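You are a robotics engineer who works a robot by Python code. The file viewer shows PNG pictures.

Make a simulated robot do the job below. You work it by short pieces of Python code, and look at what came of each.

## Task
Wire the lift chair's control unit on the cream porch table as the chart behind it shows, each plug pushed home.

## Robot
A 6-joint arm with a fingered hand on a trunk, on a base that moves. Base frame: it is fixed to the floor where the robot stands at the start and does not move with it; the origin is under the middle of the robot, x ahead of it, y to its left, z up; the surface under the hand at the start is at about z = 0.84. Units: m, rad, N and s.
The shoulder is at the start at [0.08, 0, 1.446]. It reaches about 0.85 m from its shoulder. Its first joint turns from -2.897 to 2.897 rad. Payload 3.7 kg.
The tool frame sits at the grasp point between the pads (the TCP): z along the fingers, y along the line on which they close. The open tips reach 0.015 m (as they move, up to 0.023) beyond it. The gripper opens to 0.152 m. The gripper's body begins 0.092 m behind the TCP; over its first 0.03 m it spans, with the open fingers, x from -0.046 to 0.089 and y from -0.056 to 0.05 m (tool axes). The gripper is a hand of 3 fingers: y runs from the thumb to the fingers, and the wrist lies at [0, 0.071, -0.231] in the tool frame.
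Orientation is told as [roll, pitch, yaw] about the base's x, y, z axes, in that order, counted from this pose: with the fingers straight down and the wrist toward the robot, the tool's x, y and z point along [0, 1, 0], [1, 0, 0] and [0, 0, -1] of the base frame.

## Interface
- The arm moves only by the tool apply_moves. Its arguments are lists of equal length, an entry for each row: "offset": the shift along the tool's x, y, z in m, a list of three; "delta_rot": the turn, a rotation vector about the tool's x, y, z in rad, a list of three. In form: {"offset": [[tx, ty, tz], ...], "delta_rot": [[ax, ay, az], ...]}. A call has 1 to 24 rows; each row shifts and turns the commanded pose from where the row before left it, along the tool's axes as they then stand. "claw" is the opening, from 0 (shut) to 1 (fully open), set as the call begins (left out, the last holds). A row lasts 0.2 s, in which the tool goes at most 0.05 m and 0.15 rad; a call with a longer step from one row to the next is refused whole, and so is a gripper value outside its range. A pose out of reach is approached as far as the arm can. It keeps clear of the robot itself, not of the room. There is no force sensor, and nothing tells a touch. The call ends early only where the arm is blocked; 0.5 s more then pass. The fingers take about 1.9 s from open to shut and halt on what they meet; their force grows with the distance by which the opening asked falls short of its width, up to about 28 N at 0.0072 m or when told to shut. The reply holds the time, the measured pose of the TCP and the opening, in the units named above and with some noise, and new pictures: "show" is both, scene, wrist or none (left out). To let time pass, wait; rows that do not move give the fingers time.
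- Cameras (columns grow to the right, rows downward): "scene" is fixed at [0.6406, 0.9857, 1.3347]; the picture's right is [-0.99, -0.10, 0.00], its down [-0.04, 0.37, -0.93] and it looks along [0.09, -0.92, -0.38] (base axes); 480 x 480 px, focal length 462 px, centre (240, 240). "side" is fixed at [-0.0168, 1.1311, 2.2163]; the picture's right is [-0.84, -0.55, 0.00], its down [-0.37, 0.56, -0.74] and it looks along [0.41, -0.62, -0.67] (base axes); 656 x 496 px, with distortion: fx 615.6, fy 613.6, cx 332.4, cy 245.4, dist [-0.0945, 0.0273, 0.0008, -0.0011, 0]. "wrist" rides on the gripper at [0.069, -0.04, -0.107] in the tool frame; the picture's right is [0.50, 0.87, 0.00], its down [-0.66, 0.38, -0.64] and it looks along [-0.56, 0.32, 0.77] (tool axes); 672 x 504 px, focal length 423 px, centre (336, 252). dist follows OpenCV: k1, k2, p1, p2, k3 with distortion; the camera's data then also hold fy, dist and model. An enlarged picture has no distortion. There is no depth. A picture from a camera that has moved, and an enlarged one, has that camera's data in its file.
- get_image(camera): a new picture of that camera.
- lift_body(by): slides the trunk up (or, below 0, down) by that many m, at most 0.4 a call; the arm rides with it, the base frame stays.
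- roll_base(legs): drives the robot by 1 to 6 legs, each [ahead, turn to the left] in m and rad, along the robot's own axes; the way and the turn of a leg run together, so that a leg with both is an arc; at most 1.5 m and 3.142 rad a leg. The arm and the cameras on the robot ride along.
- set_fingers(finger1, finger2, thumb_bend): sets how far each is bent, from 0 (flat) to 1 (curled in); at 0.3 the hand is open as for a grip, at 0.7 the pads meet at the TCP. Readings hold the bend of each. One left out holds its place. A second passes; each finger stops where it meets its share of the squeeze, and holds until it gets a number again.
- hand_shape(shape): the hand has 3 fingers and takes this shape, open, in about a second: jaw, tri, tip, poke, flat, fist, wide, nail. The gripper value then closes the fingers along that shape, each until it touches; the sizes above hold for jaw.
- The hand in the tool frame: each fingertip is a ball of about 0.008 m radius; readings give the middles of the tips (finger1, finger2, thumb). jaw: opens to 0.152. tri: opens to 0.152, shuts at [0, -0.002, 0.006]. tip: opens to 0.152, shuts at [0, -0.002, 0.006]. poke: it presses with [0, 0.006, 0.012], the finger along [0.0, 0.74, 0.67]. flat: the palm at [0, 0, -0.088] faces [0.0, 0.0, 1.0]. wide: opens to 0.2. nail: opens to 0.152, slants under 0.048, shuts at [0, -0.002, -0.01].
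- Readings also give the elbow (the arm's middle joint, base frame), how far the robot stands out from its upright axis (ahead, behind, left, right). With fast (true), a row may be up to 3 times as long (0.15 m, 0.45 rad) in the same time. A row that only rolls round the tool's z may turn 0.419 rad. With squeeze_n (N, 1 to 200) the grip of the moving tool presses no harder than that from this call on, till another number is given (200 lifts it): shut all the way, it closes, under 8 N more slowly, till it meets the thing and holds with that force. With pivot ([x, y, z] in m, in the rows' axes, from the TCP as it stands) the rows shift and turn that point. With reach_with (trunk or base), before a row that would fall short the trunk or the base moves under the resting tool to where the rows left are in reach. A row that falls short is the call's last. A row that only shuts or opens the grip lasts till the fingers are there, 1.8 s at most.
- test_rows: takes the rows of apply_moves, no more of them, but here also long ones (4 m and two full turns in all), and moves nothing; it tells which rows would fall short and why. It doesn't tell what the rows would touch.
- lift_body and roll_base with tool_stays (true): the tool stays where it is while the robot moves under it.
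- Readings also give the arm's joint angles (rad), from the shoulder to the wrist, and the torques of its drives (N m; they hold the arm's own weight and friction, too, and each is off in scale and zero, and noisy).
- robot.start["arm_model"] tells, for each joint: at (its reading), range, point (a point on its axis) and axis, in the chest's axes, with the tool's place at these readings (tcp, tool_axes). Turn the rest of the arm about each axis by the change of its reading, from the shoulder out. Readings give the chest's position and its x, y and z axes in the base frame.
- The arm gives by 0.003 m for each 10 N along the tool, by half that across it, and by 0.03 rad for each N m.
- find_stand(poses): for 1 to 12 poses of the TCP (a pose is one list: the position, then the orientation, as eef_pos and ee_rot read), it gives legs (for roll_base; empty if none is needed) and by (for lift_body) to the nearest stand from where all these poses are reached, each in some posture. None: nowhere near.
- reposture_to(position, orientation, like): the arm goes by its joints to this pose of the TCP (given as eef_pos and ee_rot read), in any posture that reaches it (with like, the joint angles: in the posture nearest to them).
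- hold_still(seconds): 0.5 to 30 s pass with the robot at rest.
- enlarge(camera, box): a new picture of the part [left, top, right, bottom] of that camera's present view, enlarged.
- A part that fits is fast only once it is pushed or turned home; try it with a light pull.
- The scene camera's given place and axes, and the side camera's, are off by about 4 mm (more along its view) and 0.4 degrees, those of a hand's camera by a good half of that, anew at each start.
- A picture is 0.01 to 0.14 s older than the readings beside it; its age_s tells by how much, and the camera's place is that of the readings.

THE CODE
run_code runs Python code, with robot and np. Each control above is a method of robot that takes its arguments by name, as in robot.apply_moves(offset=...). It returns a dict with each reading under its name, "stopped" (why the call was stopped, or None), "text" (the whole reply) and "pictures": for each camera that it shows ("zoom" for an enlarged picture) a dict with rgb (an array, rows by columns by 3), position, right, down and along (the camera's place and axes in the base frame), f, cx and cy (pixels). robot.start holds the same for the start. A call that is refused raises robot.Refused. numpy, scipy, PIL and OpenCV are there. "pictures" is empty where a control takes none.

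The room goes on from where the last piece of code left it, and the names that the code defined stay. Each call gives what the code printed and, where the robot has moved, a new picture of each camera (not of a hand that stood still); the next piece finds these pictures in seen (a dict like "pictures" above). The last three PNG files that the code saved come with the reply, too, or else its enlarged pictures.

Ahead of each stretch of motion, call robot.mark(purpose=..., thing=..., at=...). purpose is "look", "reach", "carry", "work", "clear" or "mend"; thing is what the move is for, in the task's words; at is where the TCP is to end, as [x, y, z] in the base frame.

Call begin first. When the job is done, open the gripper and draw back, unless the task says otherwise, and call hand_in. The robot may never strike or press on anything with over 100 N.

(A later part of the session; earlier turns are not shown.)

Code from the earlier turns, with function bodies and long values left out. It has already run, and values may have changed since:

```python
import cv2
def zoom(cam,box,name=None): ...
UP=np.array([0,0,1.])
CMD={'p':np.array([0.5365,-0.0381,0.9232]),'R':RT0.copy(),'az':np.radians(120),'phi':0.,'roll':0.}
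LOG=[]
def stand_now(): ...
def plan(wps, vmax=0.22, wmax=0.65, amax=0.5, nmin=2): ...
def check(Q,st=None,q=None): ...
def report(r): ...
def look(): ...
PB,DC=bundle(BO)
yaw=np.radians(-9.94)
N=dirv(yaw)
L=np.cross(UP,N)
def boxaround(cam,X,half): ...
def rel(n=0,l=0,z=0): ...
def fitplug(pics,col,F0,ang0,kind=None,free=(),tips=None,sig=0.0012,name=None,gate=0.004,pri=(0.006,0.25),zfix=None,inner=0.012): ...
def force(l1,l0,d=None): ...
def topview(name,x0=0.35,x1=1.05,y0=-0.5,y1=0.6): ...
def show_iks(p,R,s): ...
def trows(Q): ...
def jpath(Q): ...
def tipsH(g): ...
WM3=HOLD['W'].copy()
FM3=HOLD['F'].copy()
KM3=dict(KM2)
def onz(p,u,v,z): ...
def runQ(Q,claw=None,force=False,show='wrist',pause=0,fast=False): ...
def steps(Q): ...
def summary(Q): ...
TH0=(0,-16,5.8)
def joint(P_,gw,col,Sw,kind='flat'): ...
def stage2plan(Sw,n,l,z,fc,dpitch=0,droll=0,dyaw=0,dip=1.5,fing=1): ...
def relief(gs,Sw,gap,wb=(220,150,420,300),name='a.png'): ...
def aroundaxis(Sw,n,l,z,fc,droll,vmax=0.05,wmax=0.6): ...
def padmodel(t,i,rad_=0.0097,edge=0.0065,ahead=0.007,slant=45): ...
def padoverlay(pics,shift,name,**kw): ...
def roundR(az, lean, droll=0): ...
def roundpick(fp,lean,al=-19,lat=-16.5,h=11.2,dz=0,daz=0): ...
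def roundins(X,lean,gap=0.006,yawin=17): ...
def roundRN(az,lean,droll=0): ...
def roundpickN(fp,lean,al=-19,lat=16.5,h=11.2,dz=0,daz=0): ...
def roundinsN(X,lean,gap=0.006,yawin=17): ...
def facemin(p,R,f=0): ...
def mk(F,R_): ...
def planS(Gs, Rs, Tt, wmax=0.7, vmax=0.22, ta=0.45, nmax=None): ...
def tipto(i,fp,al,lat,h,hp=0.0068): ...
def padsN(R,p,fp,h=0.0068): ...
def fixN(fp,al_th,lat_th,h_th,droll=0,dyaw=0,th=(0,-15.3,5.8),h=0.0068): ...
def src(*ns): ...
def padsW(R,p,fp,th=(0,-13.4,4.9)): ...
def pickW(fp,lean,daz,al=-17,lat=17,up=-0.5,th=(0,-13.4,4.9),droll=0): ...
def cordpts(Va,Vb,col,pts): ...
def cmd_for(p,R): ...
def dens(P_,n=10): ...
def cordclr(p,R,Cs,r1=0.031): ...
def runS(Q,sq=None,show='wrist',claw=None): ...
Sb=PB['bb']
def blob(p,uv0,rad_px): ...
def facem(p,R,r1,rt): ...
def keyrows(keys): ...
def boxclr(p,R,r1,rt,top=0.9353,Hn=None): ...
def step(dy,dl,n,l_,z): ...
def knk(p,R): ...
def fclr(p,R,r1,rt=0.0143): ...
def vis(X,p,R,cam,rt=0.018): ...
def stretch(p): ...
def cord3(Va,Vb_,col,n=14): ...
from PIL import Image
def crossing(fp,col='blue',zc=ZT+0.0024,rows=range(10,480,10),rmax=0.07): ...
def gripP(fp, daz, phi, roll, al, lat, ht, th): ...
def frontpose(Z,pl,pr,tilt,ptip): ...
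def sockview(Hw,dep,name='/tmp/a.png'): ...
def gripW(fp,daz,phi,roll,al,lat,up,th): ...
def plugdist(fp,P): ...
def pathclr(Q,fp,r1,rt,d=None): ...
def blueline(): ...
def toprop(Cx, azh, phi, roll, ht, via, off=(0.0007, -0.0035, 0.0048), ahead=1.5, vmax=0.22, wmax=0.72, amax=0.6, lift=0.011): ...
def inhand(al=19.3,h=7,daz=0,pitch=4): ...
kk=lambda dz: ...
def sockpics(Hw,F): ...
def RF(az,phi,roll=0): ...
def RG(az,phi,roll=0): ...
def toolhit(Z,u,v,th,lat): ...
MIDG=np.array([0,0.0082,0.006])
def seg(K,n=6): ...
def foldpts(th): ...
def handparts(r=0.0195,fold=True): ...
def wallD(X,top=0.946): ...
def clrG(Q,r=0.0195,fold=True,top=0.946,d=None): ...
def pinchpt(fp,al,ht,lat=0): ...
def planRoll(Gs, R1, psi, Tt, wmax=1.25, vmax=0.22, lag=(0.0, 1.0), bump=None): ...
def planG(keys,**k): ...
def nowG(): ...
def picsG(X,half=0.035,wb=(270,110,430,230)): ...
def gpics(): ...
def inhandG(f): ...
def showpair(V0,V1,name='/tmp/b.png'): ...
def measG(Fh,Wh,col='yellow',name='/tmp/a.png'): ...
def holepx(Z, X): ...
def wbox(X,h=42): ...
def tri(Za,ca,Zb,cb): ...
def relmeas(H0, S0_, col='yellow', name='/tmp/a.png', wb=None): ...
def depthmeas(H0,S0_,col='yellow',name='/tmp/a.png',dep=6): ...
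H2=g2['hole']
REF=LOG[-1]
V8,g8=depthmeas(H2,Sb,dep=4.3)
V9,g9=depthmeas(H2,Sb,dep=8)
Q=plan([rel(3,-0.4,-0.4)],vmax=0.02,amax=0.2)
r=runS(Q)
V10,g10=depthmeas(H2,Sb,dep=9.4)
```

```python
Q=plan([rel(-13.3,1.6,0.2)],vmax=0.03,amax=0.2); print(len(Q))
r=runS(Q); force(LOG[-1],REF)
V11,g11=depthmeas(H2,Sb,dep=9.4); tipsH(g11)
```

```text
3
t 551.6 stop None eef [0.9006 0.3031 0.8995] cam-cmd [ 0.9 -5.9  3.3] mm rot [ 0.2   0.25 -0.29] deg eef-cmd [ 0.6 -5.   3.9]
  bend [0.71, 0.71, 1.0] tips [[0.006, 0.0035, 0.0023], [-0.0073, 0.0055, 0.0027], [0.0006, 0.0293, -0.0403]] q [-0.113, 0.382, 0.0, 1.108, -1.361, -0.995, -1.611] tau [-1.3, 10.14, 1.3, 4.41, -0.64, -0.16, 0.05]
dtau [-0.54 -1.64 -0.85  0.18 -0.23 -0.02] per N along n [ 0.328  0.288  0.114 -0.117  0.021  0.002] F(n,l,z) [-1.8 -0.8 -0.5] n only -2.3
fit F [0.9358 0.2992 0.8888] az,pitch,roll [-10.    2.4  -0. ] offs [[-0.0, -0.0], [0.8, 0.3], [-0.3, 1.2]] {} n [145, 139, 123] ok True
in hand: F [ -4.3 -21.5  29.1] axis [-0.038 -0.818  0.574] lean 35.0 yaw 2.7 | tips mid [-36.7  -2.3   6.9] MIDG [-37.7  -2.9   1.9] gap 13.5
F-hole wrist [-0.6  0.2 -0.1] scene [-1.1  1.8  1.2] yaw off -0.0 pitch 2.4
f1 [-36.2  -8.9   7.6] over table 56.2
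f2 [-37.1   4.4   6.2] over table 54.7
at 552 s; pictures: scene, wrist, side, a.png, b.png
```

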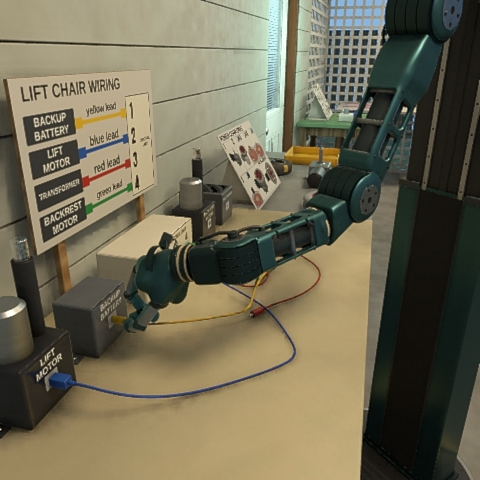

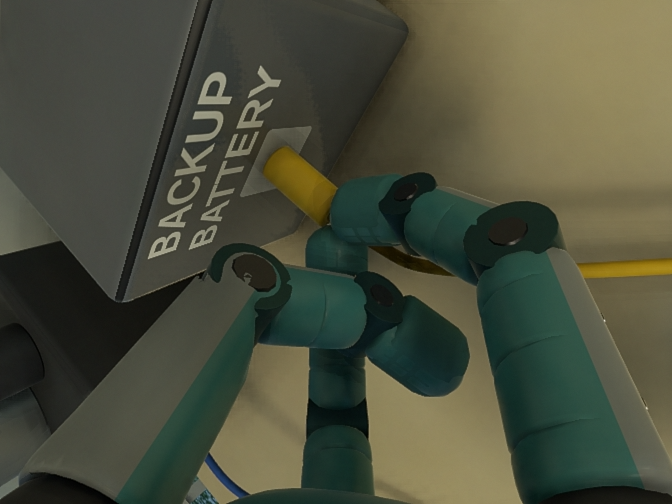

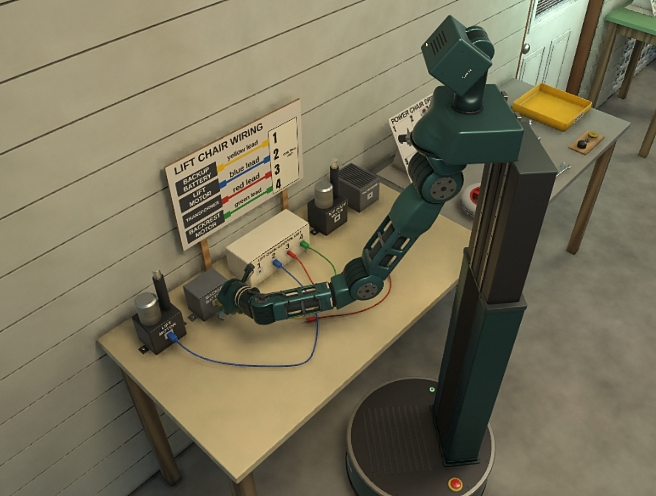

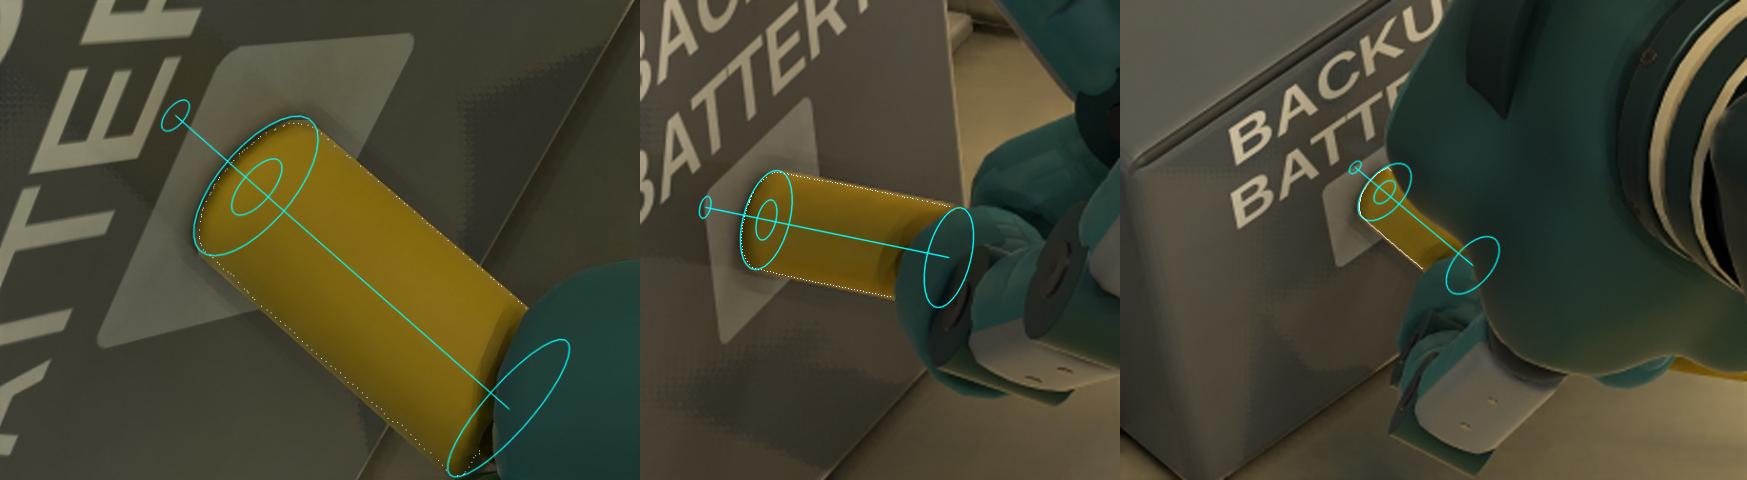

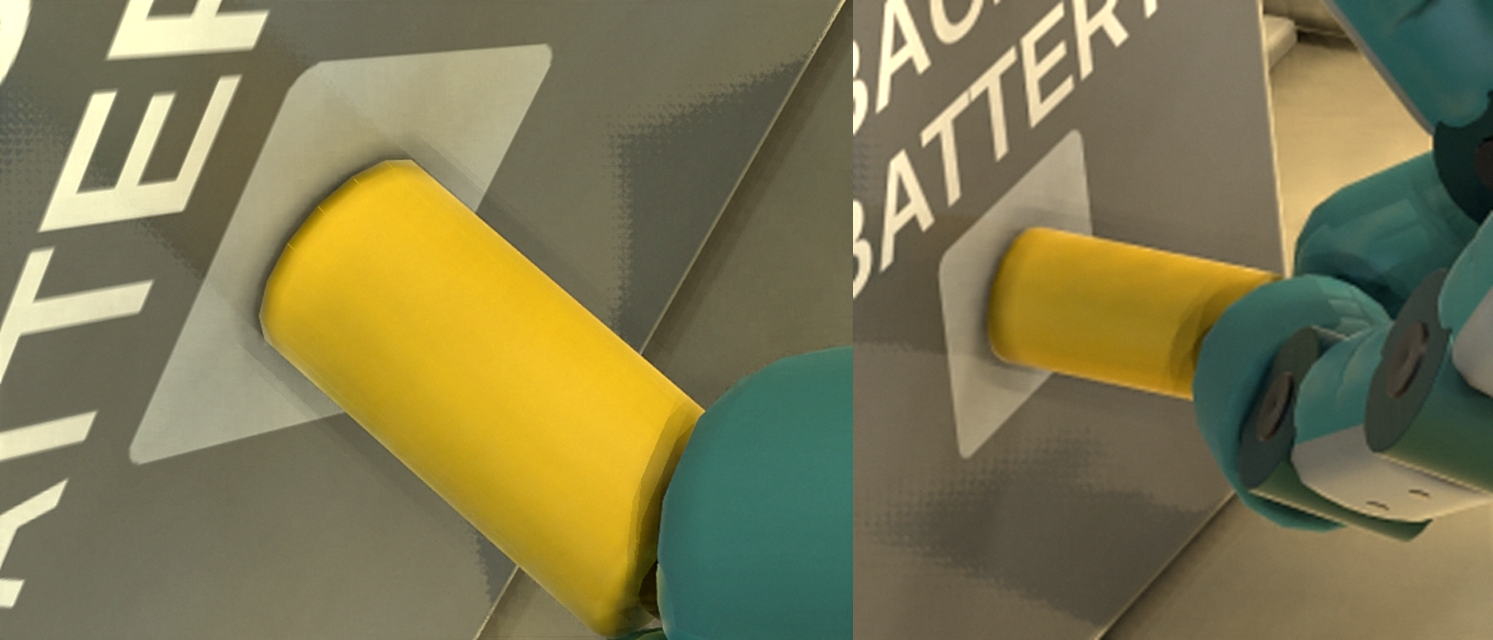

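```python
robot.mark(purpose='clear',thing='yellow plug in the backup battery',at=(CMD['p']+0.04*UP-0.02*N).round(4).tolist())
r=robot.set_fingers(finger1=0.643,finger2=0.643); report(r); pw=look()
V12,g12=depthmeas(H2,Sb,dep=9.4); showpair(V10,V12)
topview('/tmp/c.png')
```

```text
t 553.3 stop None eef [0.9009 0.3048 0.8974] eef-cmd [ 0.9 -3.3  1.8]
  bend [0.64, 0.64, 1.0] tips [[0.0174, 0.0097, 0.0064], [-0.0167, 0.0104, 0.0062], [0.0006, 0.0293, -0.0403]] q [-0.113, 0.382, 0.0, 1.105, -1.363, -0.995, -1.609] tau [-0.14, 11.94, 1.19, 5.23, -0.94, 0.06, 0.09]
cam-cmd [ 1.3 -5.1  2.1] rot [ 0.14  0.34 -0.24]
fit F [0.9362 0.2993 0.8896] az,pitch,roll [-9.5  3.   0. ] offs [[0.0, -0.0], [0.2, -0.4], [-0.7, 0.5]] {} n [140, 141, 180] ok True
in hand: F [ -3.7 -22.9  27.6] axis [-0.046 -0.825  0.563] lean 34.3 yaw 3.2 | tips mid [-39.3  -2.3  -1. ] MIDG [-38.   -2.    0.3] gap 34.1
F-hole wrist [-0.2  0.4  0.7] scene [-1.3  2.   1.3] yaw off 0.4 pitch 3.0
at 553 s; pictures: scene, wrist, side, a.png, b.png, c.png
```

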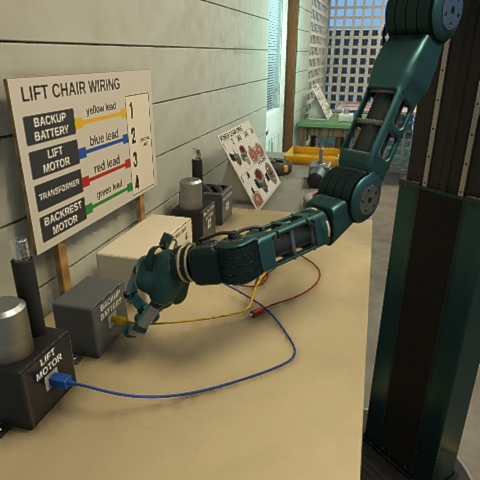

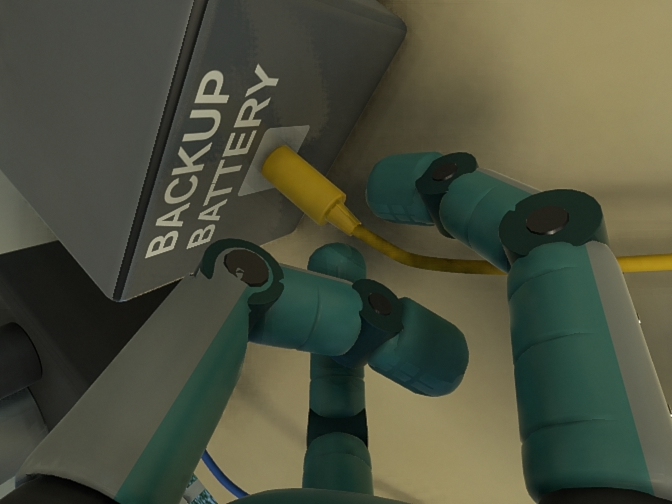

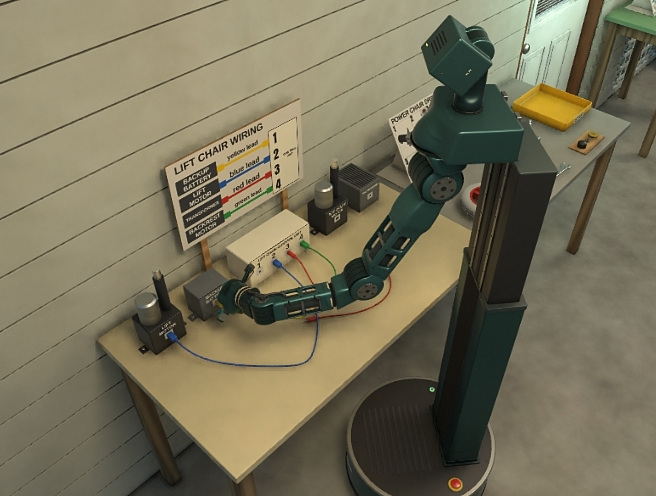

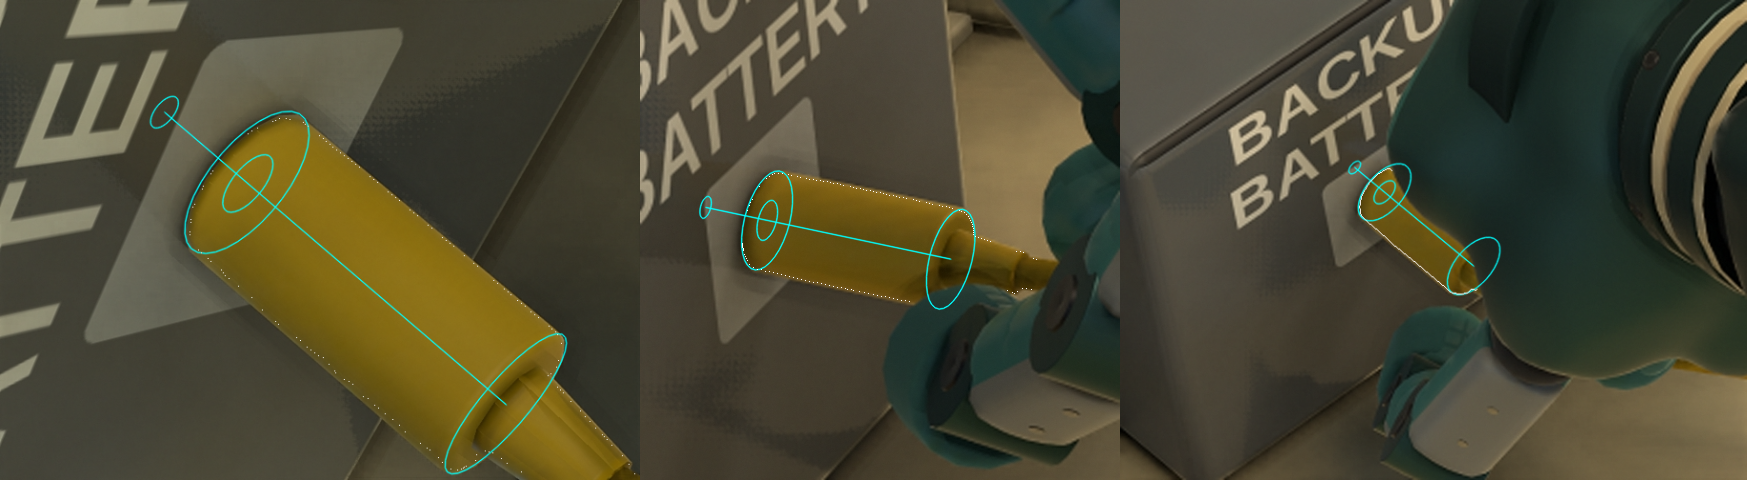

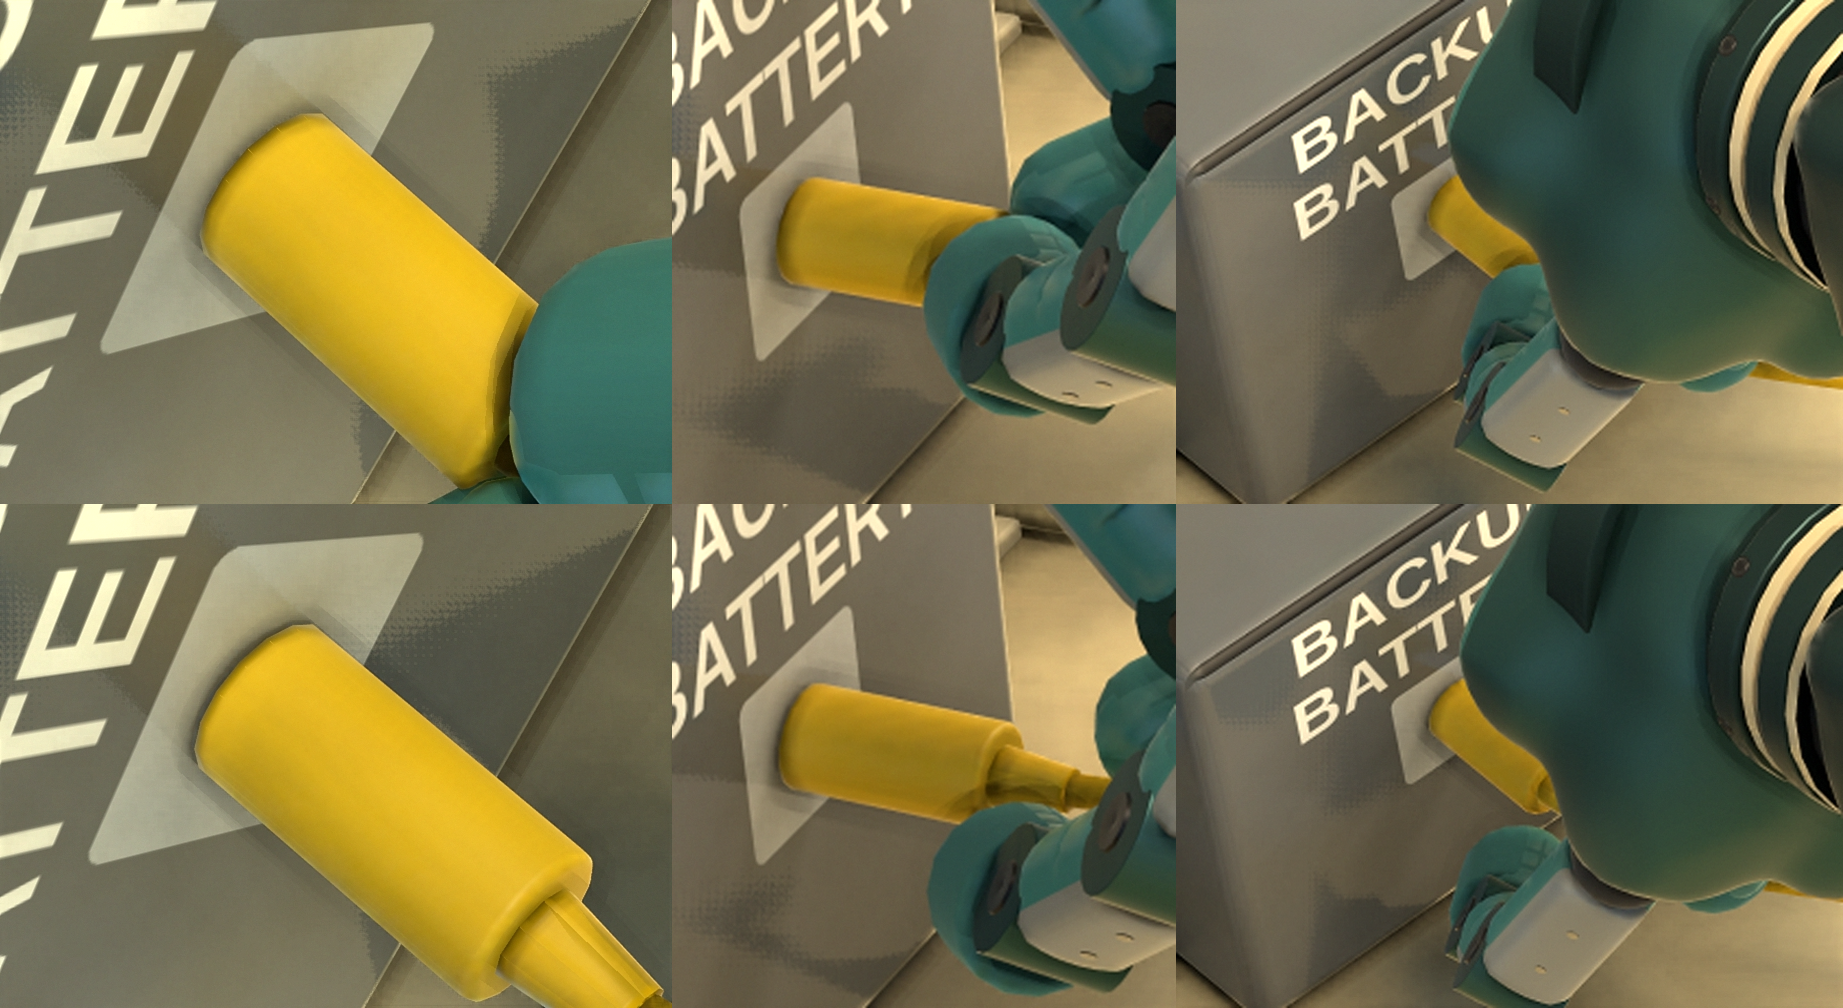

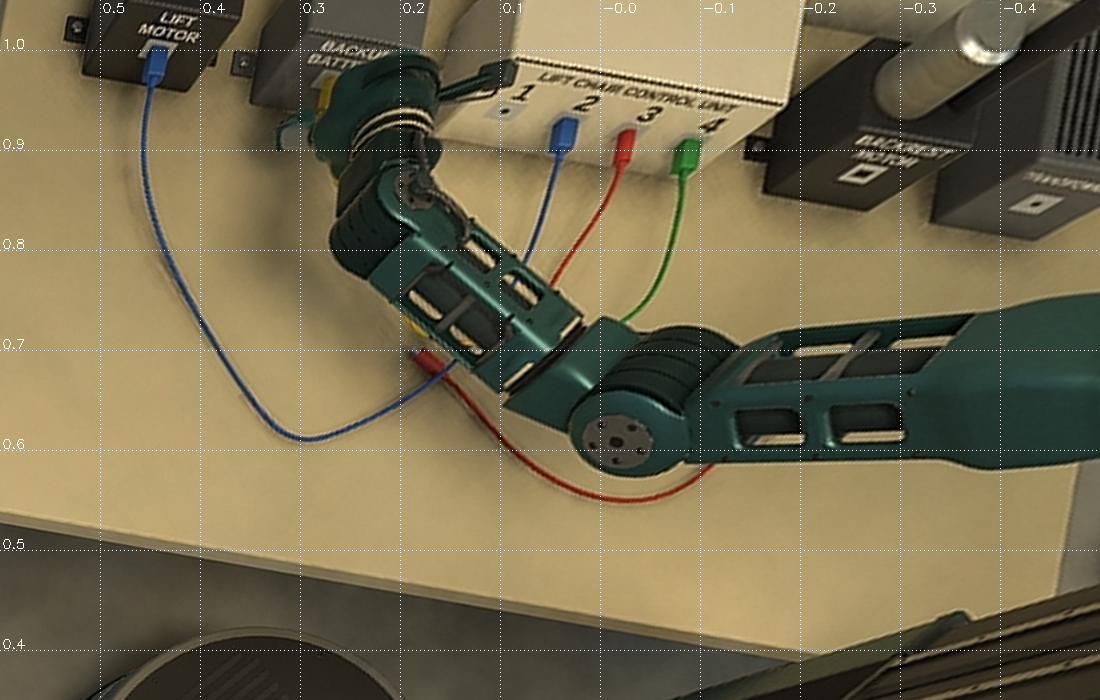

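```python
Za=zoom('scene',(235,232,325,322)); Image.fromarray(stretch(Za)).resize((1100,1100),Image.BICUBIC).save('/tmp/a.png')
Zb=zoom('side',(290,235,410,325)); Image.fromarray(stretch(Zb)).resize((1320,1000),Image.BICUBIC).save('/tmp/b.png')
print(PB)
```

```text
{'s1': array([0.9079, 0.1294, 0.8879]), 's2': array([0.8976, 0.0703, 0.8879]), 's3': array([0.8871, 0.0111, 0.8879]), 's4': array([ 0.8766, -0.0483,  0.8878]), 'lm': array([0.9667, 0.4651, 0.8879]), 'bb': array([0.9373, 0.2973, 0.8879]), 'bm': array([ 0.8473, -0.216 ,  0.8878]), 'tr': array([ 0.8179, -0.3837,  0.8879]), 'bb_tL': array([0.9491, 0.3481, 0.9353]), 'cu_tL': array([0.9161, 0.1647, 0.9458]), 'b1_tfr': array([0.6964, 0.3335, 0.8545]), 'b1_tbr': array([0.6848, 0.3092, 0.854 ]), 'b2_tfr': array([0.6605, 0.3513, 0.8546]), 'b2_tbr': array([0.6486, 0.3275, 0.8545]), 'r1tip': array([0.7144, 0.1496, 0.8447]), 'r2tip': array([0.6783, 0.1674, 0.8448]), 'ya_rel': array([ 0.629 , -0.2759,  0.8466]), 'yb_rel': array([ 0.6007, -0.3075,  0.8439]), 'k1a': array([0.7377, 0.0963, 0.9762]), 'k2a': array([0.7322, 0.1089, 0.9429]), 'k3a': array([0.6627, 0.1368, 0.9765]), 'k1b': array([0.4802, 0.1002, 0.9777]), 'k2b': array([0.4761, 0.1135, 0.9447]), 'k3b': array([0.4009, 0.1431, 0.9789])}
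at 553 s; pictures: a.png, b.png
```

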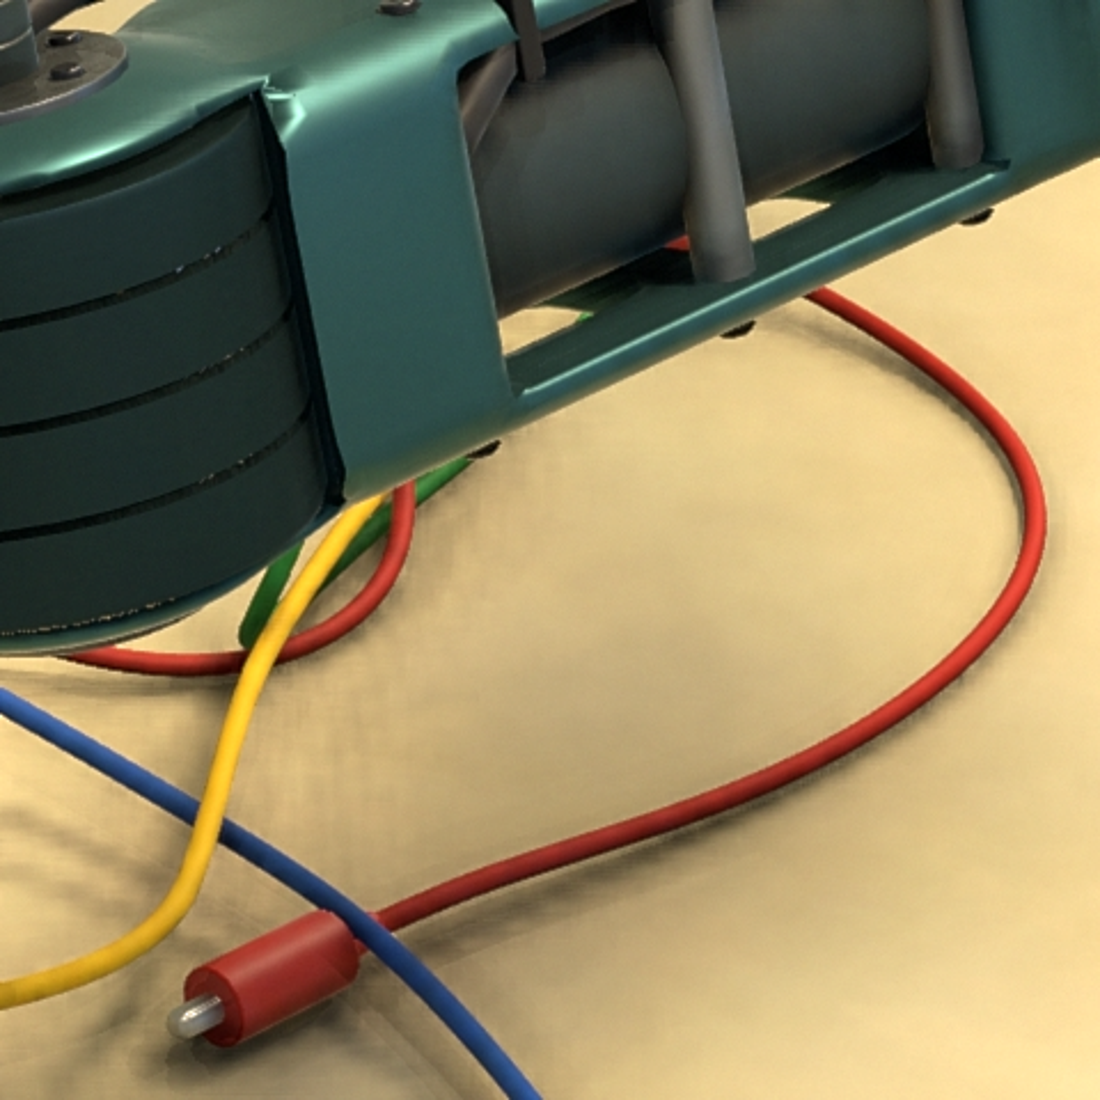

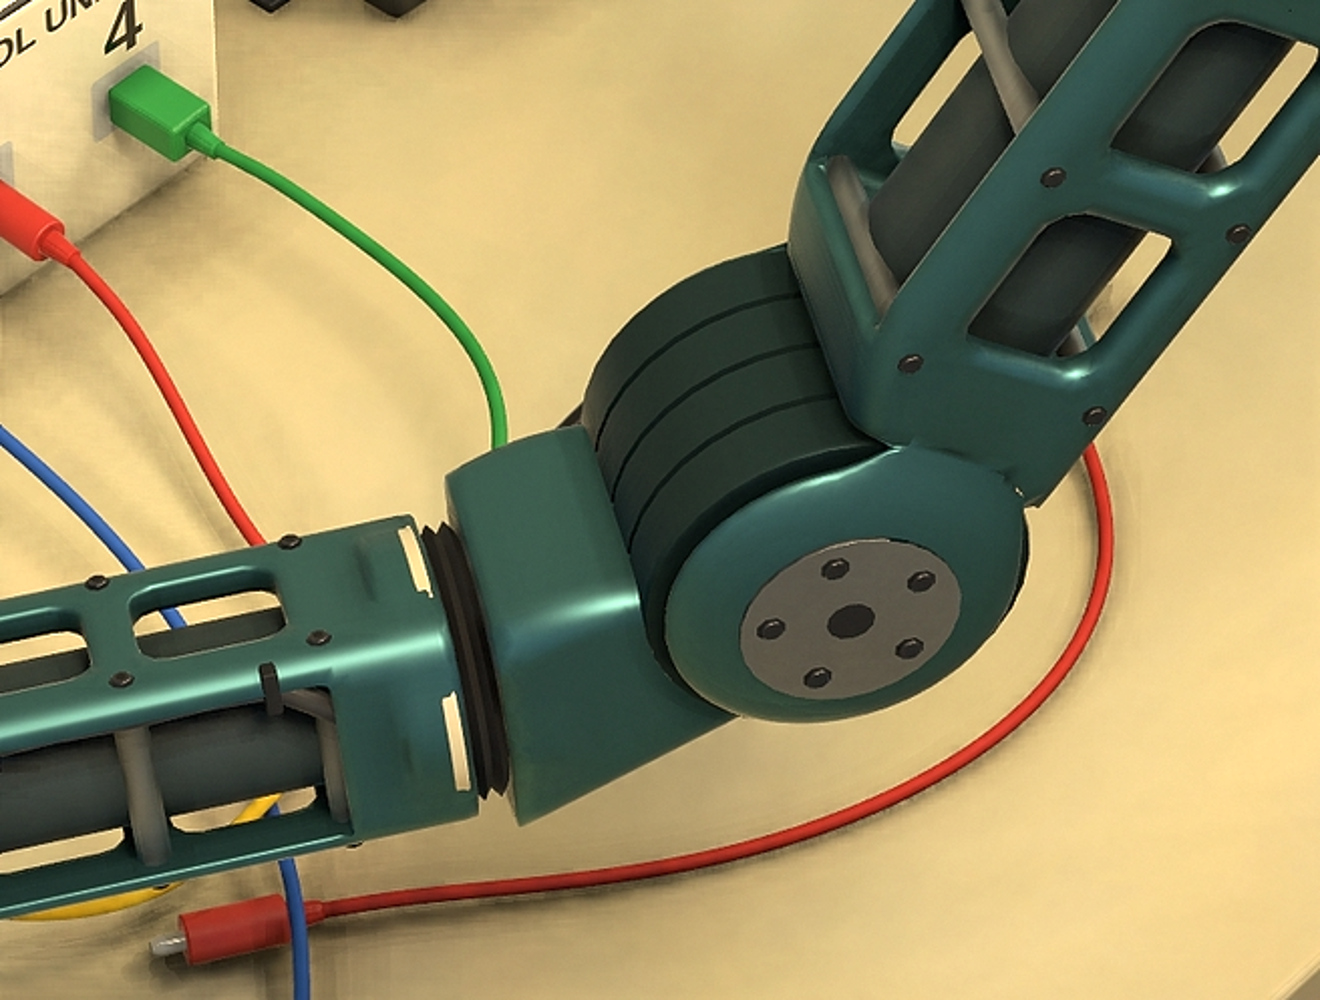

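```python
st=stand_now(); print(st)
XA=np.array([0.668,-0.05,0.852])
for az in (-100,-90,-80):
  for ph in (30,35,40):
    R=RG(az,ph); print(az,ph,[show_iks(XA-R@MIDG,R,(st[0],st[1],st[2],st[3]+dz)) for dz in (0,0.06)])
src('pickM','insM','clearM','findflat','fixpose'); print(KM3,TH0,WM3,FM3)
g=fitplug([zoom('side',boxaround('side',PB['s3']-0.014*N,0.035))],'red',PB['s3'],(yaw,0,0),name='/tmp/a.png')
```

```text
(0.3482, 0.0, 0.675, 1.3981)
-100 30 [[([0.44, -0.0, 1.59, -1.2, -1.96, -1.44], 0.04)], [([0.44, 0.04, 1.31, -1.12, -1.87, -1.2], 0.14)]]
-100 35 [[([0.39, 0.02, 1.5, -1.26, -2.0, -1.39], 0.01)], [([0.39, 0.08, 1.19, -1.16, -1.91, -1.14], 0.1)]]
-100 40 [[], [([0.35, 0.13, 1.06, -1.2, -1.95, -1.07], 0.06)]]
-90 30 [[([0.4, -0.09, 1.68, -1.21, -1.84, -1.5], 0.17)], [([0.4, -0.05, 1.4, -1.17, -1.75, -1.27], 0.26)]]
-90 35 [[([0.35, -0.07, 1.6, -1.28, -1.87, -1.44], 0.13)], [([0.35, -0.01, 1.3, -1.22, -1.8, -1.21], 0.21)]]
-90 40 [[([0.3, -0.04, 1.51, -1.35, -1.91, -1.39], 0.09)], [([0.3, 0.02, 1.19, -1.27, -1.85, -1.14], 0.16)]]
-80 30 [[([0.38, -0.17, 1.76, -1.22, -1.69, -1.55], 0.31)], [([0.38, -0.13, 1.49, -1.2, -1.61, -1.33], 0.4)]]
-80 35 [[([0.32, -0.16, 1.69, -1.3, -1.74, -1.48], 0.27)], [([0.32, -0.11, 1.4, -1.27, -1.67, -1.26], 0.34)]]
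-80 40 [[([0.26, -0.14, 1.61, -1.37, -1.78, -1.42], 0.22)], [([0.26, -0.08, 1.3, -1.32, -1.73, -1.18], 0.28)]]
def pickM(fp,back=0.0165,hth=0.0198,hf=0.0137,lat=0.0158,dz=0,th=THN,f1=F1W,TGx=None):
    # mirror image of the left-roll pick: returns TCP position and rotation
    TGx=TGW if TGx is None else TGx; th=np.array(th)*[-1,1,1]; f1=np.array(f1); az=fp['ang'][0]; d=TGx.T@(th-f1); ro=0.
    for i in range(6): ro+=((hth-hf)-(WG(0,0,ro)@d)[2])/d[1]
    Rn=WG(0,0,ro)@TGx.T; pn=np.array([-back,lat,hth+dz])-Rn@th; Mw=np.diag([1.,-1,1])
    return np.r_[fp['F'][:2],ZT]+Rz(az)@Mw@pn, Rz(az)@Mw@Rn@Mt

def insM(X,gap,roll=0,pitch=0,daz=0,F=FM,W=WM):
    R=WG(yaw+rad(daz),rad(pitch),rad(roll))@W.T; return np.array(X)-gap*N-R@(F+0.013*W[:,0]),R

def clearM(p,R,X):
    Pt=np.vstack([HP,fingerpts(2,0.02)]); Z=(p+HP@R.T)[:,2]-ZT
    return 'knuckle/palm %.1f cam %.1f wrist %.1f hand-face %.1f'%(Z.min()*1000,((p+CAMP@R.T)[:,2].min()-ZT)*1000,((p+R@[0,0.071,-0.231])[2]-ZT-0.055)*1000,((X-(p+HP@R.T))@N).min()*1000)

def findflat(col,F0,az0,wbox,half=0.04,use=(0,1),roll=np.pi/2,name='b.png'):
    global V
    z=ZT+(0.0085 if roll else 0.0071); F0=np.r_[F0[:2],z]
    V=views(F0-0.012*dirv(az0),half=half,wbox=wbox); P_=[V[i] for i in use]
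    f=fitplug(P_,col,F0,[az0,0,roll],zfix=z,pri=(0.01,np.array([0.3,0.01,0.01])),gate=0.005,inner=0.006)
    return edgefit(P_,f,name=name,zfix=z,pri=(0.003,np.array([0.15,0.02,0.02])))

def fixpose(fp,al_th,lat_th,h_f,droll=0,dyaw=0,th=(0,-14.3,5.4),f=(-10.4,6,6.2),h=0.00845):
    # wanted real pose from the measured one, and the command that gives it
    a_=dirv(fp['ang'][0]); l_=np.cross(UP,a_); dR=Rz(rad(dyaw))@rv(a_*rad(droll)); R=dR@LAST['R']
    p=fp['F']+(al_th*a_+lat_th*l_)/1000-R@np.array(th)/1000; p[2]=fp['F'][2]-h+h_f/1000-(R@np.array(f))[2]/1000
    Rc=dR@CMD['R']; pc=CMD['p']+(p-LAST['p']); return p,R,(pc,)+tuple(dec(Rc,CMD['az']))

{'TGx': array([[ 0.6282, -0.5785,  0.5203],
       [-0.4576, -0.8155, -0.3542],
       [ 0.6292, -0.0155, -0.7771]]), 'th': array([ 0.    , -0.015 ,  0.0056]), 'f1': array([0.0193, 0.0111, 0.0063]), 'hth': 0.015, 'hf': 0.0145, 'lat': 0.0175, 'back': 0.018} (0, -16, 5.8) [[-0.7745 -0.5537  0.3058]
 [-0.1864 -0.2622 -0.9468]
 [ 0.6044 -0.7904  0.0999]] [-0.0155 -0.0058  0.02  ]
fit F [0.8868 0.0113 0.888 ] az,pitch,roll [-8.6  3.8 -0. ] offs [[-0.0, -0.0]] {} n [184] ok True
at 553 s; pictures: a.png
```

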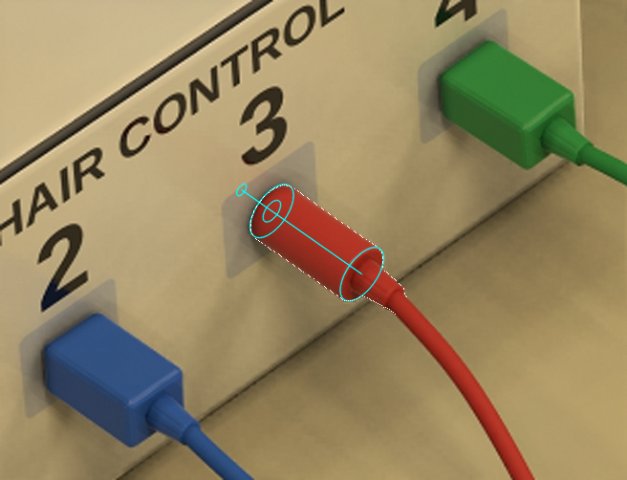

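```python
X0=CMD['p']+CMD['R']@MIDG; XH=np.array([0.668,-0.012,0.893])
robot.mark(purpose='reach',thing='yellow plug (control unit end)',at=[0.668,-0.05,0.862])
Q=planG([(X0+0.022*UP-0.004*N,-10,37,0),(X0+0.04*UP-0.045*N-0.02*L,-18,37,0),(np.array([0.715,0.09,0.925]),-62,36,0),(XH,-82,36,0)],corr=False,vmax=0.22,wmax=0.7,amax=0.5)
print(len(Q),check(Q),steps(Q)); clrG(Q,r=0.0198); J=jpath(Q); print(J[:,1].round(2),J[:,4].round(2)); t_=trows(Q)['text']; print(t_[:60])
if t_.startswith('every'):
    r=runQ(Q)
    Za=zoom('scene',boxaround('scene',np.array([0.665,-0.06,0.85]),0.075)); Zb=zoom('side',boxaround('side',np.array([0.665,-0.06,0.85]),0.085))
    Image.fromarray(np.hstack([cv2.resize(stretch(Z),(Z['rgb'].shape[1]*800//Z['rgb'].shape[0],800),interpolation=cv2.INTER_CUBIC) for Z in (Za,Zb)])).save('/tmp/a.png')
```

```text
13 {'n': 13, 'margin': 0.053, 'err': 0.0, 'jump': 0.21, 'q': array([ 0.18, -0.1 ,  1.78, -1.35, -1.94, -1.59])} (np.float64(0.0417), np.float64(0.133))
f wall min 29 (row 0) end 171 | table min 45 end 45
th wall min 27 (row 0) end 196 | table min 81 end 81
body wall min 78 (row 0) end 178 | table min 107 end 107
cam wall min 87 (row 0) end 278 | table min 164 end 164
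wr wall min 76 (row 0) end 184 | table min 116 end 116
[ 0.38  0.34  0.3   0.25  0.2   0.15  0.1   0.05  0.   -0.04 -0.08 -0.1
 -0.1 ] [-0.97 -1.04 -1.24 -1.4  -1.54 -1.65 -1.74 -1.82 -1.89 -1.94 -1.95 -1.95
 -1.94]
every row is in reach
fingertips at the last pose, as now be
t 556.3 stop None eef [ 0.6669 -0.0197  0.9045] cam-cmd [-0.6 -4.5  2.2] mm rot [ 0.5   0.2  -0.06] deg eef-cmd [-1.5 -4.6  1.8]
  bend [0.64, 0.64, 1.0] tips [[0.0174, 0.0097, 0.0064], [-0.0167, 0.0104, 0.0062], [0.0006, 0.0293, -0.0403]] q [0.185, -0.12, 0.0, 1.81, -1.346, -1.939, -1.602] tau [-1.45, 3.98, 1.39, 4.21, -1.0, -0.16, 0.05]
at 557 s; pictures: scene, wrist, side, a.png
```

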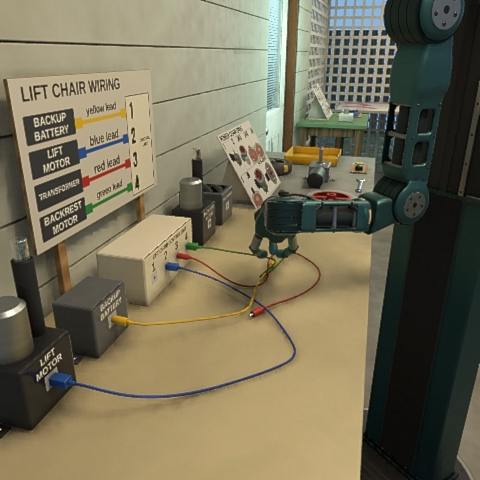

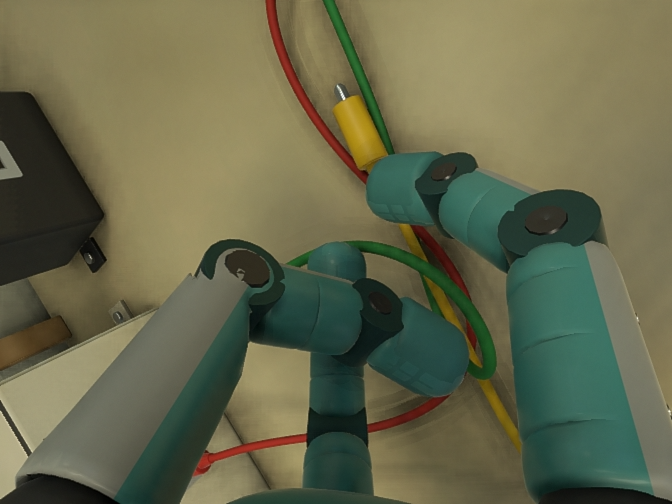

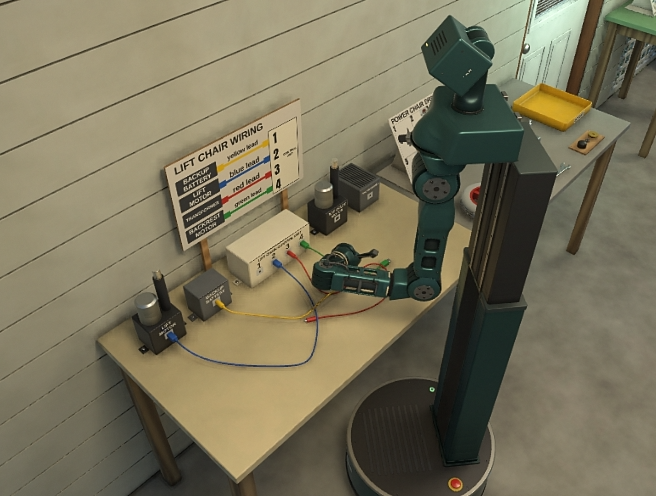

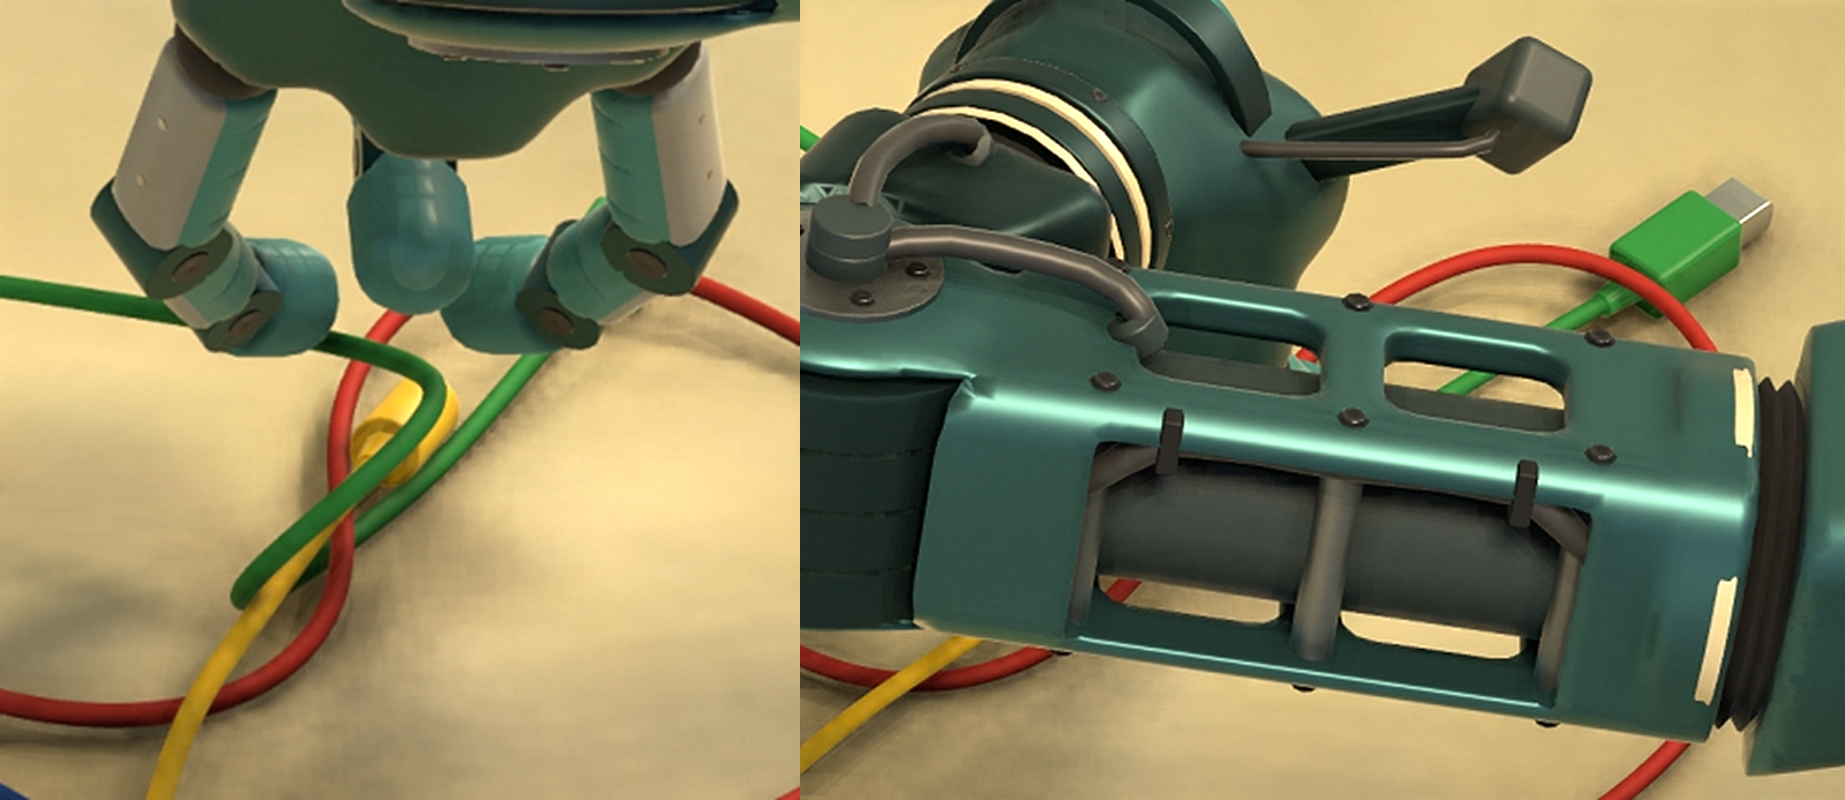

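```python
Zw1=zoom('wrist',(290,60,450,180)); Zw2=zoom('wrist',(300,200,580,410)); Zw0=robot.get_image(camera='wrist')['pictures']['wrist']
Image.fromarray(np.hstack([cv2.resize(stretch(Z),(1000,750),interpolation=cv2.INTER_CUBIC) for Z in (Zw1,Zw2)])).save('/tmp/a.png')
Zs=zoom('scene',(236,236,296,296)); Image.fromarray(stretch(Zs)).resize((1100,1100),Image.BICUBIC).save('/tmp/b.png')
Zs0=zoom('scene',(160,225,340,405)); Image.fromarray(stretch(Zs0)).resize((1100,1100),Image.BICUBIC).save('/tmp/c.png')
```

```text
at 557 s; pictures: a.png, b.png, c.png
```

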